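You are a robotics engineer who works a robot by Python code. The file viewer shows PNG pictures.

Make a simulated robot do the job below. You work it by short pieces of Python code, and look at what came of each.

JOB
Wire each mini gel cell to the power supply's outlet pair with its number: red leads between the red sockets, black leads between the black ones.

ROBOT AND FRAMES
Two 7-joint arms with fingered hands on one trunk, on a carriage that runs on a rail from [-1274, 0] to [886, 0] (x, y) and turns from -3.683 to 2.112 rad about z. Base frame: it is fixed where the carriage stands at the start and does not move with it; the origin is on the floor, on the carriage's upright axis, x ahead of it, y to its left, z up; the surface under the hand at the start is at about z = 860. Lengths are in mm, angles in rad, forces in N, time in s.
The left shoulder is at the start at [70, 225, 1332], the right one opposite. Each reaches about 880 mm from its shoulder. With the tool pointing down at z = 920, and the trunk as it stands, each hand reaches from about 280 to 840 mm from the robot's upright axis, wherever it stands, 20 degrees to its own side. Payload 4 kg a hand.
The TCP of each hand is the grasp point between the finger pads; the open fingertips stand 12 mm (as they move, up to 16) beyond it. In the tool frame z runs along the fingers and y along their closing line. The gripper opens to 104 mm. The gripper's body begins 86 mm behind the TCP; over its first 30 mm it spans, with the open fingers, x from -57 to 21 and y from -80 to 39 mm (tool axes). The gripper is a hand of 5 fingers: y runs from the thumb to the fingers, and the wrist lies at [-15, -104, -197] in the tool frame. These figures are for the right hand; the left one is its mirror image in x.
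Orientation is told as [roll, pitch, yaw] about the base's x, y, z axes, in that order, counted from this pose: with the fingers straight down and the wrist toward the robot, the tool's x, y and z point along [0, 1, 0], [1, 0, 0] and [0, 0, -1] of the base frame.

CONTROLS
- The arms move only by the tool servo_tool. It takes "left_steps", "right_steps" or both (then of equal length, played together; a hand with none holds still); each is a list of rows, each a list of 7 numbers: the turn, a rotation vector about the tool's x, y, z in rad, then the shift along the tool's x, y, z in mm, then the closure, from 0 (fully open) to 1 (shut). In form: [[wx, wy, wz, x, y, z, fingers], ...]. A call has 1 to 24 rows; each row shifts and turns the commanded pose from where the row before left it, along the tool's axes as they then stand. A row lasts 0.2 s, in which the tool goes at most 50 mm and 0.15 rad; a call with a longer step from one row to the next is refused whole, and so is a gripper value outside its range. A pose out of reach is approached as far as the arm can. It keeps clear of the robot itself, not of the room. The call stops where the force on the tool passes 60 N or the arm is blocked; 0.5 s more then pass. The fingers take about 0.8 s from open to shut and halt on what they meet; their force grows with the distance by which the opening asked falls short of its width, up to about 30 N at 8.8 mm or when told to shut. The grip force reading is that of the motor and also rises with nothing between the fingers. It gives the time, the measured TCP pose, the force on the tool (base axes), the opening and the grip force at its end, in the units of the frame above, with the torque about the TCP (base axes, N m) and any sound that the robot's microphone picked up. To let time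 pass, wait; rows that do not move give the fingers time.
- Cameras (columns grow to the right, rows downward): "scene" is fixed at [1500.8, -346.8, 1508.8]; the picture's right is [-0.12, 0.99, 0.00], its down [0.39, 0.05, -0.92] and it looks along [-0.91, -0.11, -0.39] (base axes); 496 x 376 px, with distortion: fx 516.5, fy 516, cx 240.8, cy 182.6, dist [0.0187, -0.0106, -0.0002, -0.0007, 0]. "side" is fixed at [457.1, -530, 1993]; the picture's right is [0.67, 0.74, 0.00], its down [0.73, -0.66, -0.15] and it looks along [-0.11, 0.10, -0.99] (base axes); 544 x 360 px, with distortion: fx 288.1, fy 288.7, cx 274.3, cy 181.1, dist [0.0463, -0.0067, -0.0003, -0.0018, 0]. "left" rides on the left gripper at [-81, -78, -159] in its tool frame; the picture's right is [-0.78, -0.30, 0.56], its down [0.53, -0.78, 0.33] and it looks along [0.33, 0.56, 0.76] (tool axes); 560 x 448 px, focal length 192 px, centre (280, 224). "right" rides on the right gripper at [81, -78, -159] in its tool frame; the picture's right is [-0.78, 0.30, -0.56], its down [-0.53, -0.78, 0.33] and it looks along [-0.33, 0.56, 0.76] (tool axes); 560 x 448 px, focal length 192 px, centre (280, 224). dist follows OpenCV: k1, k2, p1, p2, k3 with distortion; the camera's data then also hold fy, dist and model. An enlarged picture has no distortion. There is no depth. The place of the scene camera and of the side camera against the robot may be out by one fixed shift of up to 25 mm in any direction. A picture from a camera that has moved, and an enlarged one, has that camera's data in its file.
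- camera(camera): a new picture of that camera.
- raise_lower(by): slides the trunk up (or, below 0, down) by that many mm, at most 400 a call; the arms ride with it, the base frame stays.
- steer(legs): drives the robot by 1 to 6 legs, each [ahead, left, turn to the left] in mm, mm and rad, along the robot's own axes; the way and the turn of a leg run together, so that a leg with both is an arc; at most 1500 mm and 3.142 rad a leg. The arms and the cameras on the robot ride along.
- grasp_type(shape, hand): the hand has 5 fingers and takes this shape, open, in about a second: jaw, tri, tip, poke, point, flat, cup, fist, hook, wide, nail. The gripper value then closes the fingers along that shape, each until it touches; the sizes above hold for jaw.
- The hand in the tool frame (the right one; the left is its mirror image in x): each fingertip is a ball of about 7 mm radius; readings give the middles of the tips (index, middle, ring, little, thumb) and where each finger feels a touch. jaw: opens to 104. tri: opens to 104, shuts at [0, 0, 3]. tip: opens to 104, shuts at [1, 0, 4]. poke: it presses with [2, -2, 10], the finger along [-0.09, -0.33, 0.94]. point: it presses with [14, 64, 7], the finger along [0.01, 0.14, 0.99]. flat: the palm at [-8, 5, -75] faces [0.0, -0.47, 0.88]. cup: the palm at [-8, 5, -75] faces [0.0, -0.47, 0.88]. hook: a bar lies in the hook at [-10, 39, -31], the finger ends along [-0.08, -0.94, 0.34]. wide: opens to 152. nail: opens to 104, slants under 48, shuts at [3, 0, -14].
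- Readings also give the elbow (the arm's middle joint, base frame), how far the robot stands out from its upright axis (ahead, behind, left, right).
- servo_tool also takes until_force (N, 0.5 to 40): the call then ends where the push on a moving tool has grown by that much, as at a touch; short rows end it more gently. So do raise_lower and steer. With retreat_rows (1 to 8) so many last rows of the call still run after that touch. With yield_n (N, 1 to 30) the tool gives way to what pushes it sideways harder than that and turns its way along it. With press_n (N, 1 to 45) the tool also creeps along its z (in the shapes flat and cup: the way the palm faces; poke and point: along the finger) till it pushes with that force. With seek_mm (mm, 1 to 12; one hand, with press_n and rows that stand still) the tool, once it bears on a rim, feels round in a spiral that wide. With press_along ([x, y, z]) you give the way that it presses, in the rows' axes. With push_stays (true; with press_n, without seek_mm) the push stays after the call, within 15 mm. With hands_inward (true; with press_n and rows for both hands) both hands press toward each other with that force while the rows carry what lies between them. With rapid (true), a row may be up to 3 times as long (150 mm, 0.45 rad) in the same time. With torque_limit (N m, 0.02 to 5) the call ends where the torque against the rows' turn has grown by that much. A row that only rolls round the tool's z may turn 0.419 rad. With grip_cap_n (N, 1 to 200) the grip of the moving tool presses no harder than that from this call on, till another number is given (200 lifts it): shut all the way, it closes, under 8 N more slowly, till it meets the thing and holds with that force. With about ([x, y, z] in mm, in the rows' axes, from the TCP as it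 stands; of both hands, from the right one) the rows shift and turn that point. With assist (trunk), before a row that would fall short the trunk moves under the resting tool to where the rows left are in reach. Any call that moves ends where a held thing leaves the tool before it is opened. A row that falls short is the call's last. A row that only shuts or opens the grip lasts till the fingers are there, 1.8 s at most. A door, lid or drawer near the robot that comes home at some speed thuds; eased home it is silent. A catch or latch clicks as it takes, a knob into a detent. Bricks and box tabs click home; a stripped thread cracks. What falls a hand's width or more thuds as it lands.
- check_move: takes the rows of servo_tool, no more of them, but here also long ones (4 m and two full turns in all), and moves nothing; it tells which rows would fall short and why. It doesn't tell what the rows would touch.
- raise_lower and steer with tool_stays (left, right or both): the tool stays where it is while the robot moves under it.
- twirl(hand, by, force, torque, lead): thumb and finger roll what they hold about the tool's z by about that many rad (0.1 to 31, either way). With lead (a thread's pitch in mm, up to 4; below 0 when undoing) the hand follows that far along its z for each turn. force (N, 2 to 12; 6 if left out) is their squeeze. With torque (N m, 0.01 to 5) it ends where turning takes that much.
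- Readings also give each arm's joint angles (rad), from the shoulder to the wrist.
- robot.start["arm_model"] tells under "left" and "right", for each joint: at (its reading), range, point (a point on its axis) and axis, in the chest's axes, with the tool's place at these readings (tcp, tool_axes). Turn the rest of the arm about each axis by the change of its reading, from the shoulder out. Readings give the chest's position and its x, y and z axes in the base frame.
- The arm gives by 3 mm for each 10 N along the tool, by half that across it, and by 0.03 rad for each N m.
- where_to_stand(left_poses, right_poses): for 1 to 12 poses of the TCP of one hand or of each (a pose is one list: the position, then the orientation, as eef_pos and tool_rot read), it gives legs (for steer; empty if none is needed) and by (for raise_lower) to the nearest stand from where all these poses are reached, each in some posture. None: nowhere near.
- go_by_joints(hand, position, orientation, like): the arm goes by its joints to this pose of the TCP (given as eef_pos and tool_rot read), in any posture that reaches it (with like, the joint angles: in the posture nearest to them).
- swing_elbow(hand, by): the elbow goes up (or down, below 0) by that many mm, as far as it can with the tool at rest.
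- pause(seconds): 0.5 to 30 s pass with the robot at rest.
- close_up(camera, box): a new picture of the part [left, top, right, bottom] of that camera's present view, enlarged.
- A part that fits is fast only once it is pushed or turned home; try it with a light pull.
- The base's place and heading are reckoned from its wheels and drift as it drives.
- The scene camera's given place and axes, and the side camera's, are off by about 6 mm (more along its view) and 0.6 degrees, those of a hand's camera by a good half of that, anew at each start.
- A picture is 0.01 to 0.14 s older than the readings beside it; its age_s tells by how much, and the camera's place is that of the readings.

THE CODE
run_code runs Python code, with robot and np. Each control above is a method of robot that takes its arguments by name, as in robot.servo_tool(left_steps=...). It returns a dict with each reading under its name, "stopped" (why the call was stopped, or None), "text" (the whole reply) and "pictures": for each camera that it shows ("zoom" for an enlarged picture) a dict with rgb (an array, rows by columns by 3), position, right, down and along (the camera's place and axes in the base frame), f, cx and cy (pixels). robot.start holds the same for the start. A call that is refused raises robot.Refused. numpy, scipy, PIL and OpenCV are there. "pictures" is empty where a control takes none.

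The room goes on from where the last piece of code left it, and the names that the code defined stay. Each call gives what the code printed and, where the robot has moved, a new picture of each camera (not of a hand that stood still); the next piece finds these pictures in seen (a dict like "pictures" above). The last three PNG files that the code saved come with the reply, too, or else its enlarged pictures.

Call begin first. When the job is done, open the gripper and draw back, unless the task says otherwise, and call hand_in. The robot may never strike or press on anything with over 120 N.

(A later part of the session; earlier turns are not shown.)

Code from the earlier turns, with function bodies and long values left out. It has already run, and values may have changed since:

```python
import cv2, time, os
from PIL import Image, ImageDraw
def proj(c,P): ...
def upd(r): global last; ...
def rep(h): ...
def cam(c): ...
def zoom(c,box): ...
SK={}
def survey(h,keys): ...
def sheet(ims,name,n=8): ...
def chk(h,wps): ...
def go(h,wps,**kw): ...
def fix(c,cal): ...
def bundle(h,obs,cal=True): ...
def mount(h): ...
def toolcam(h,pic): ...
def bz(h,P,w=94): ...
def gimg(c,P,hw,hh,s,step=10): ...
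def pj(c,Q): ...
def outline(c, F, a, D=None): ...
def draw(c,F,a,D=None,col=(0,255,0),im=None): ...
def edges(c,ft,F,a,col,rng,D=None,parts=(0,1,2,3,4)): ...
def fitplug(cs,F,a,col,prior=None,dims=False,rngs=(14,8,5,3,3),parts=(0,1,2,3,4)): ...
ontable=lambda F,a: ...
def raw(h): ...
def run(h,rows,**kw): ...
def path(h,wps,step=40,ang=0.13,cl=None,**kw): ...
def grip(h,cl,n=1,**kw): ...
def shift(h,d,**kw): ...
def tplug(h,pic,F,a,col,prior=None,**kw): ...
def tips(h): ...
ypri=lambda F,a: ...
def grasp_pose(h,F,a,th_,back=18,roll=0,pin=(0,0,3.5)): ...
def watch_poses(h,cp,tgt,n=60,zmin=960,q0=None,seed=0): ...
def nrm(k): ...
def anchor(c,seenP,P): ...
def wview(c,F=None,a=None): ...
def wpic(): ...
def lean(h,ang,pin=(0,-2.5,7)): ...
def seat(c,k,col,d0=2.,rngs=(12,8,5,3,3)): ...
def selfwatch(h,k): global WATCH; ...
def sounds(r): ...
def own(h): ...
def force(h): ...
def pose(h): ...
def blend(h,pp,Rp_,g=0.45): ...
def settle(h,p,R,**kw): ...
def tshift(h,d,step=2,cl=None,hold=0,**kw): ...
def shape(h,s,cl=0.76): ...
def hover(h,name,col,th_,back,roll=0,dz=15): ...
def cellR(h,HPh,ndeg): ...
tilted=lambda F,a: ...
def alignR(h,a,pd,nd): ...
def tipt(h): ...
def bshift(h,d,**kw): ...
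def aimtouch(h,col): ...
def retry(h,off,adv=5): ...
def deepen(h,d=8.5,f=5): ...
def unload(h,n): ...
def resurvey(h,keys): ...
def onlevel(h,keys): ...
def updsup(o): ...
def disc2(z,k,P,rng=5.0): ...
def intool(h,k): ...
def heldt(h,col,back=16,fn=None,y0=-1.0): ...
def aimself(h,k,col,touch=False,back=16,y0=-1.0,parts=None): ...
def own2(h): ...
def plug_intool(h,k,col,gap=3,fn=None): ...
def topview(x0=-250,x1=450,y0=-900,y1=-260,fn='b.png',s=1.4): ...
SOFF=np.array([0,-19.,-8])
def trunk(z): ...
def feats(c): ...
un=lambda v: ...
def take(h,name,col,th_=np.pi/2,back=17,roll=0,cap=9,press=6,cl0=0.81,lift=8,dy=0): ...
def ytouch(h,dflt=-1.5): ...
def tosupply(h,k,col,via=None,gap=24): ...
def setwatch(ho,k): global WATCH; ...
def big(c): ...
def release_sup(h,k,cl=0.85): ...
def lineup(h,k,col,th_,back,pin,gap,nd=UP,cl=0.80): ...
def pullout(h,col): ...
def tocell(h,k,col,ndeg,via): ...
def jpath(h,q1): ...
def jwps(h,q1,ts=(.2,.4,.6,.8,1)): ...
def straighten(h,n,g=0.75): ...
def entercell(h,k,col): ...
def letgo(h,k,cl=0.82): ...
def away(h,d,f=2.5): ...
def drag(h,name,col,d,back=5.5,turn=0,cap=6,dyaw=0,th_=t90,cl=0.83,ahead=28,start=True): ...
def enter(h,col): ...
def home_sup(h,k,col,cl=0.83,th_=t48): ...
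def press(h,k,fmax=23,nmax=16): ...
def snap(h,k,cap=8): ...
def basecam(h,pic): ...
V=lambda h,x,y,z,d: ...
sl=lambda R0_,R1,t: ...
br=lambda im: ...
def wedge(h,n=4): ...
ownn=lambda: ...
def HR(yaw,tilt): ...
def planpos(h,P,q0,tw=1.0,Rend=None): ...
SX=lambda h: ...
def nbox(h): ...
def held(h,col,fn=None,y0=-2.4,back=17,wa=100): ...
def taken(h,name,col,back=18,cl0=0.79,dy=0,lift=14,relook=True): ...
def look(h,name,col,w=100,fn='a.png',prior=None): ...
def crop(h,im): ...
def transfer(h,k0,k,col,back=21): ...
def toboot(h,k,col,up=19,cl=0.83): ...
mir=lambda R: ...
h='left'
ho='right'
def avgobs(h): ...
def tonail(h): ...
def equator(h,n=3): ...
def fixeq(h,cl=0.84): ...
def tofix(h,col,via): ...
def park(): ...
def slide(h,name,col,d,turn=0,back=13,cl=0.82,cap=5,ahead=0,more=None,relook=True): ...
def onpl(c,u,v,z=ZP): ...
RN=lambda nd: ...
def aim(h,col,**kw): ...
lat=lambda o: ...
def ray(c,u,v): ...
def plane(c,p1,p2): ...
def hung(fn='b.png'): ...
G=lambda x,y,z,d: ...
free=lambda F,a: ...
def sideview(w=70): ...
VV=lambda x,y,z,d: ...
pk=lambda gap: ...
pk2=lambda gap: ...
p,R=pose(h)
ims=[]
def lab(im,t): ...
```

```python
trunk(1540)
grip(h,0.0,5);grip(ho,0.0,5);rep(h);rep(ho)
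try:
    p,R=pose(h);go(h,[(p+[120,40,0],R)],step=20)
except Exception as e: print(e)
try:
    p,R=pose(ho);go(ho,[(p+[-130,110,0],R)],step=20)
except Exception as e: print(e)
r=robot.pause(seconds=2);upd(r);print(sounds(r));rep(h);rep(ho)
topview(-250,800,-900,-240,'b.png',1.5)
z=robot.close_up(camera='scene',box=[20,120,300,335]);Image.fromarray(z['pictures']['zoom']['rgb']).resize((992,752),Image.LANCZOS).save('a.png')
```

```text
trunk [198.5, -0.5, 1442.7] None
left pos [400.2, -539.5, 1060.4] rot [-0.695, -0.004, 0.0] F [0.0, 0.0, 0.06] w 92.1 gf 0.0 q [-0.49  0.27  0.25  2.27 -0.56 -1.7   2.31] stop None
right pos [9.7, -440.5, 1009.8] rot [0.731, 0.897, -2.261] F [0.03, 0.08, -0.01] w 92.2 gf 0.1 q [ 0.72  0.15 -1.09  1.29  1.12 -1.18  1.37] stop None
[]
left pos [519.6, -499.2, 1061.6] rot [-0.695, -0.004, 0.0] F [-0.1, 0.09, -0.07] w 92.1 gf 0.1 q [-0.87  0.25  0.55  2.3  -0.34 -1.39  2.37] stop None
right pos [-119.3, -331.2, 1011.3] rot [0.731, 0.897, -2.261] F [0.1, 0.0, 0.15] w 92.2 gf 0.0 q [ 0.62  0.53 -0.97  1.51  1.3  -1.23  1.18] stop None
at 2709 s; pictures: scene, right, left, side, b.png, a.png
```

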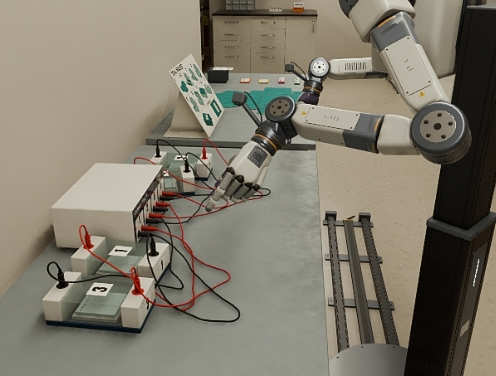

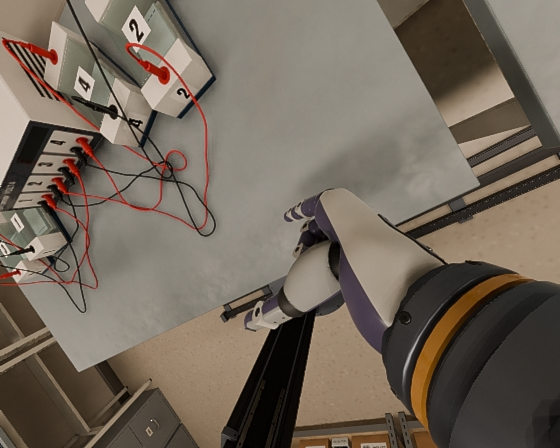

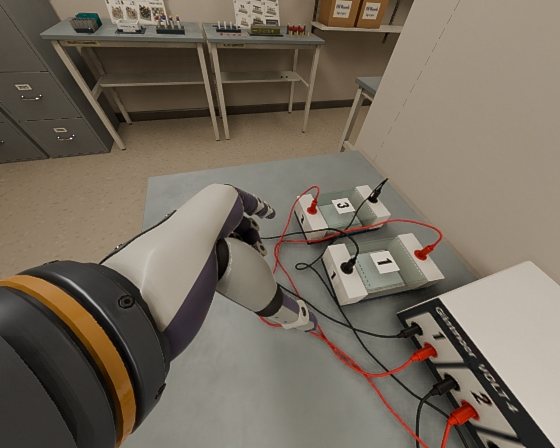

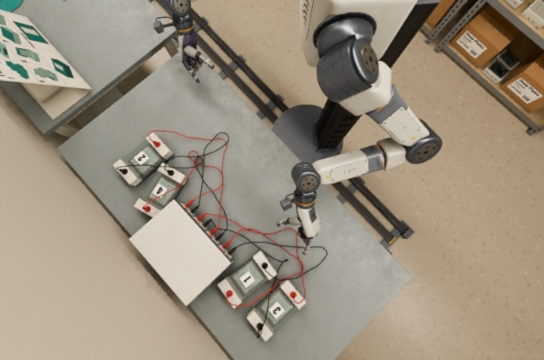

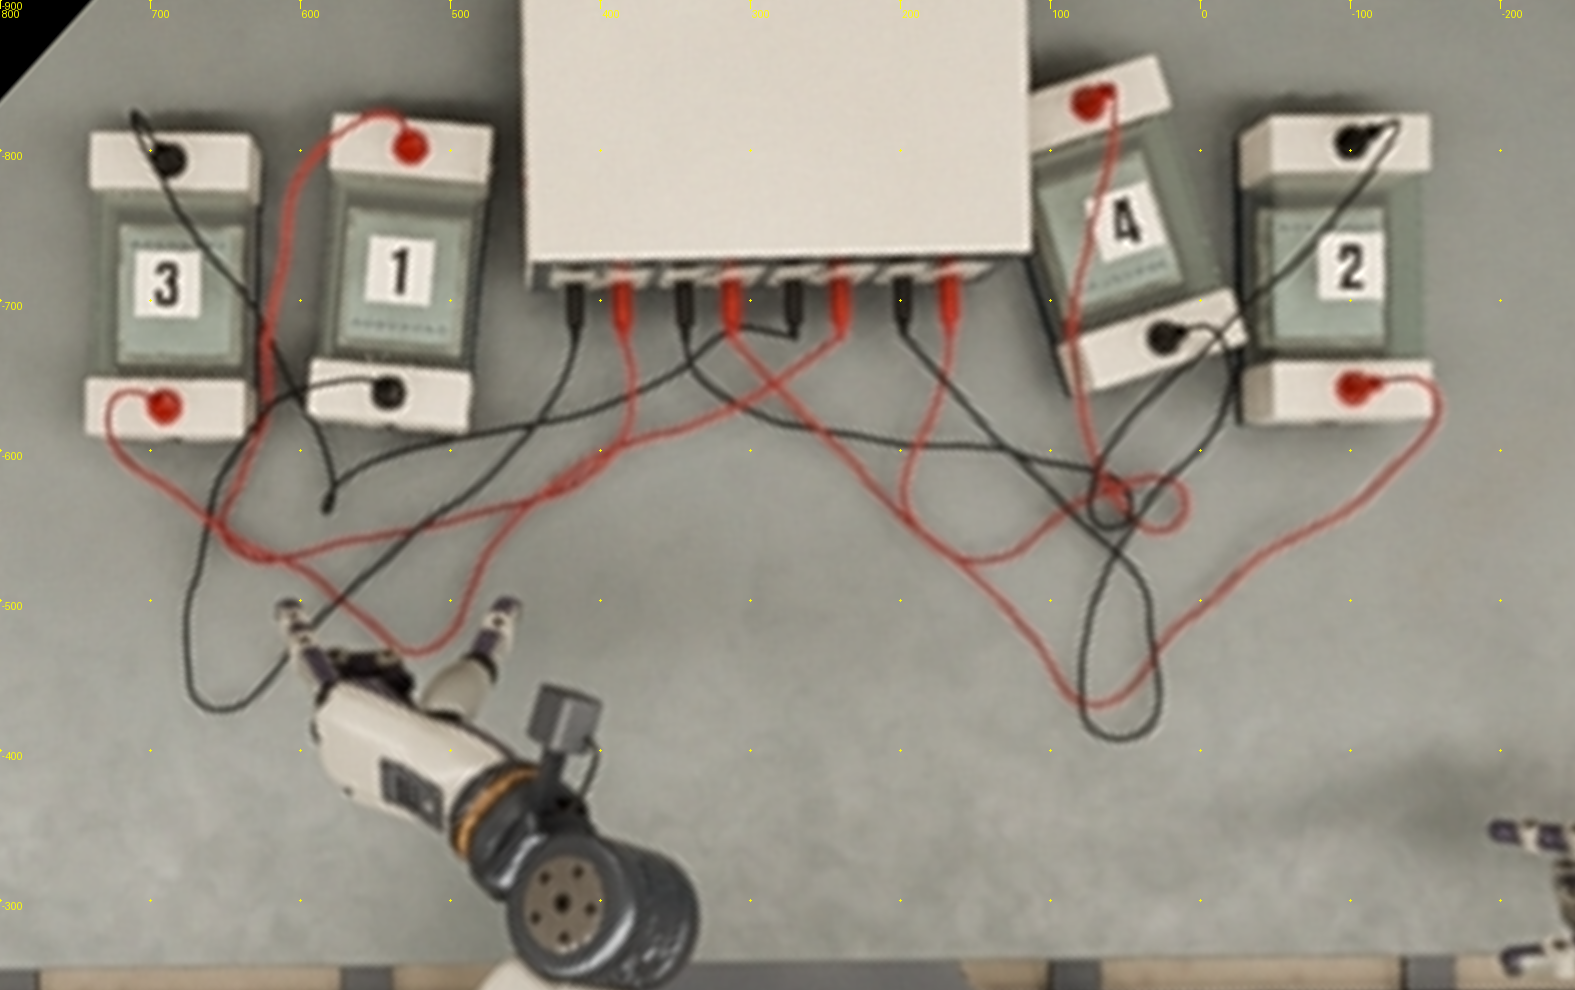

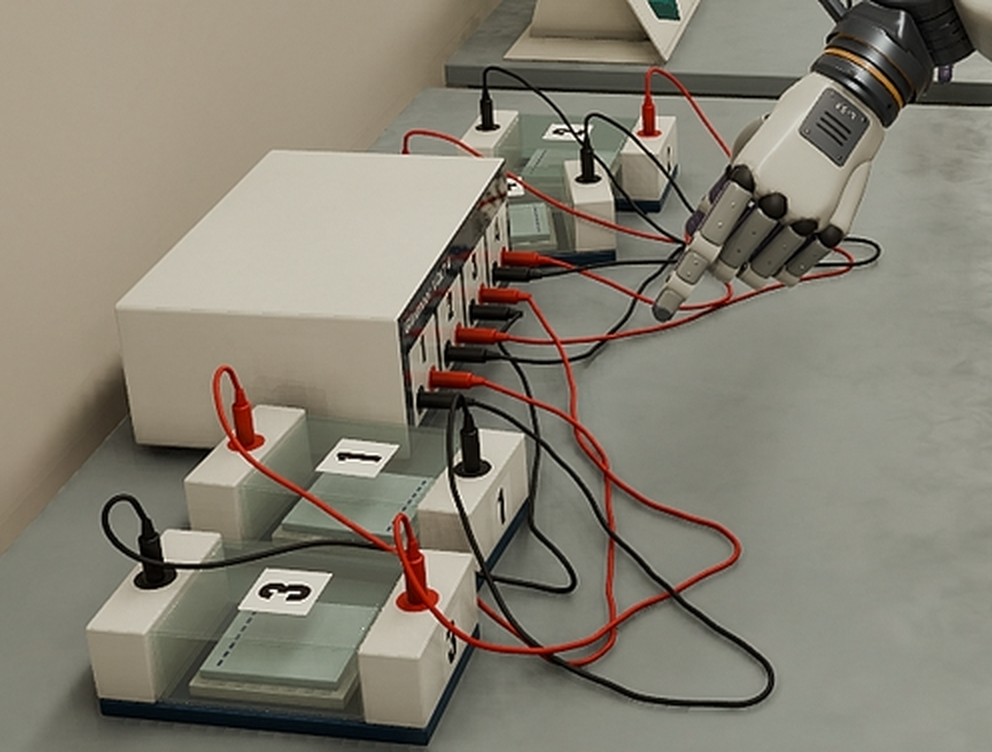

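Request:
hand_in()

```text
Handed in.
```

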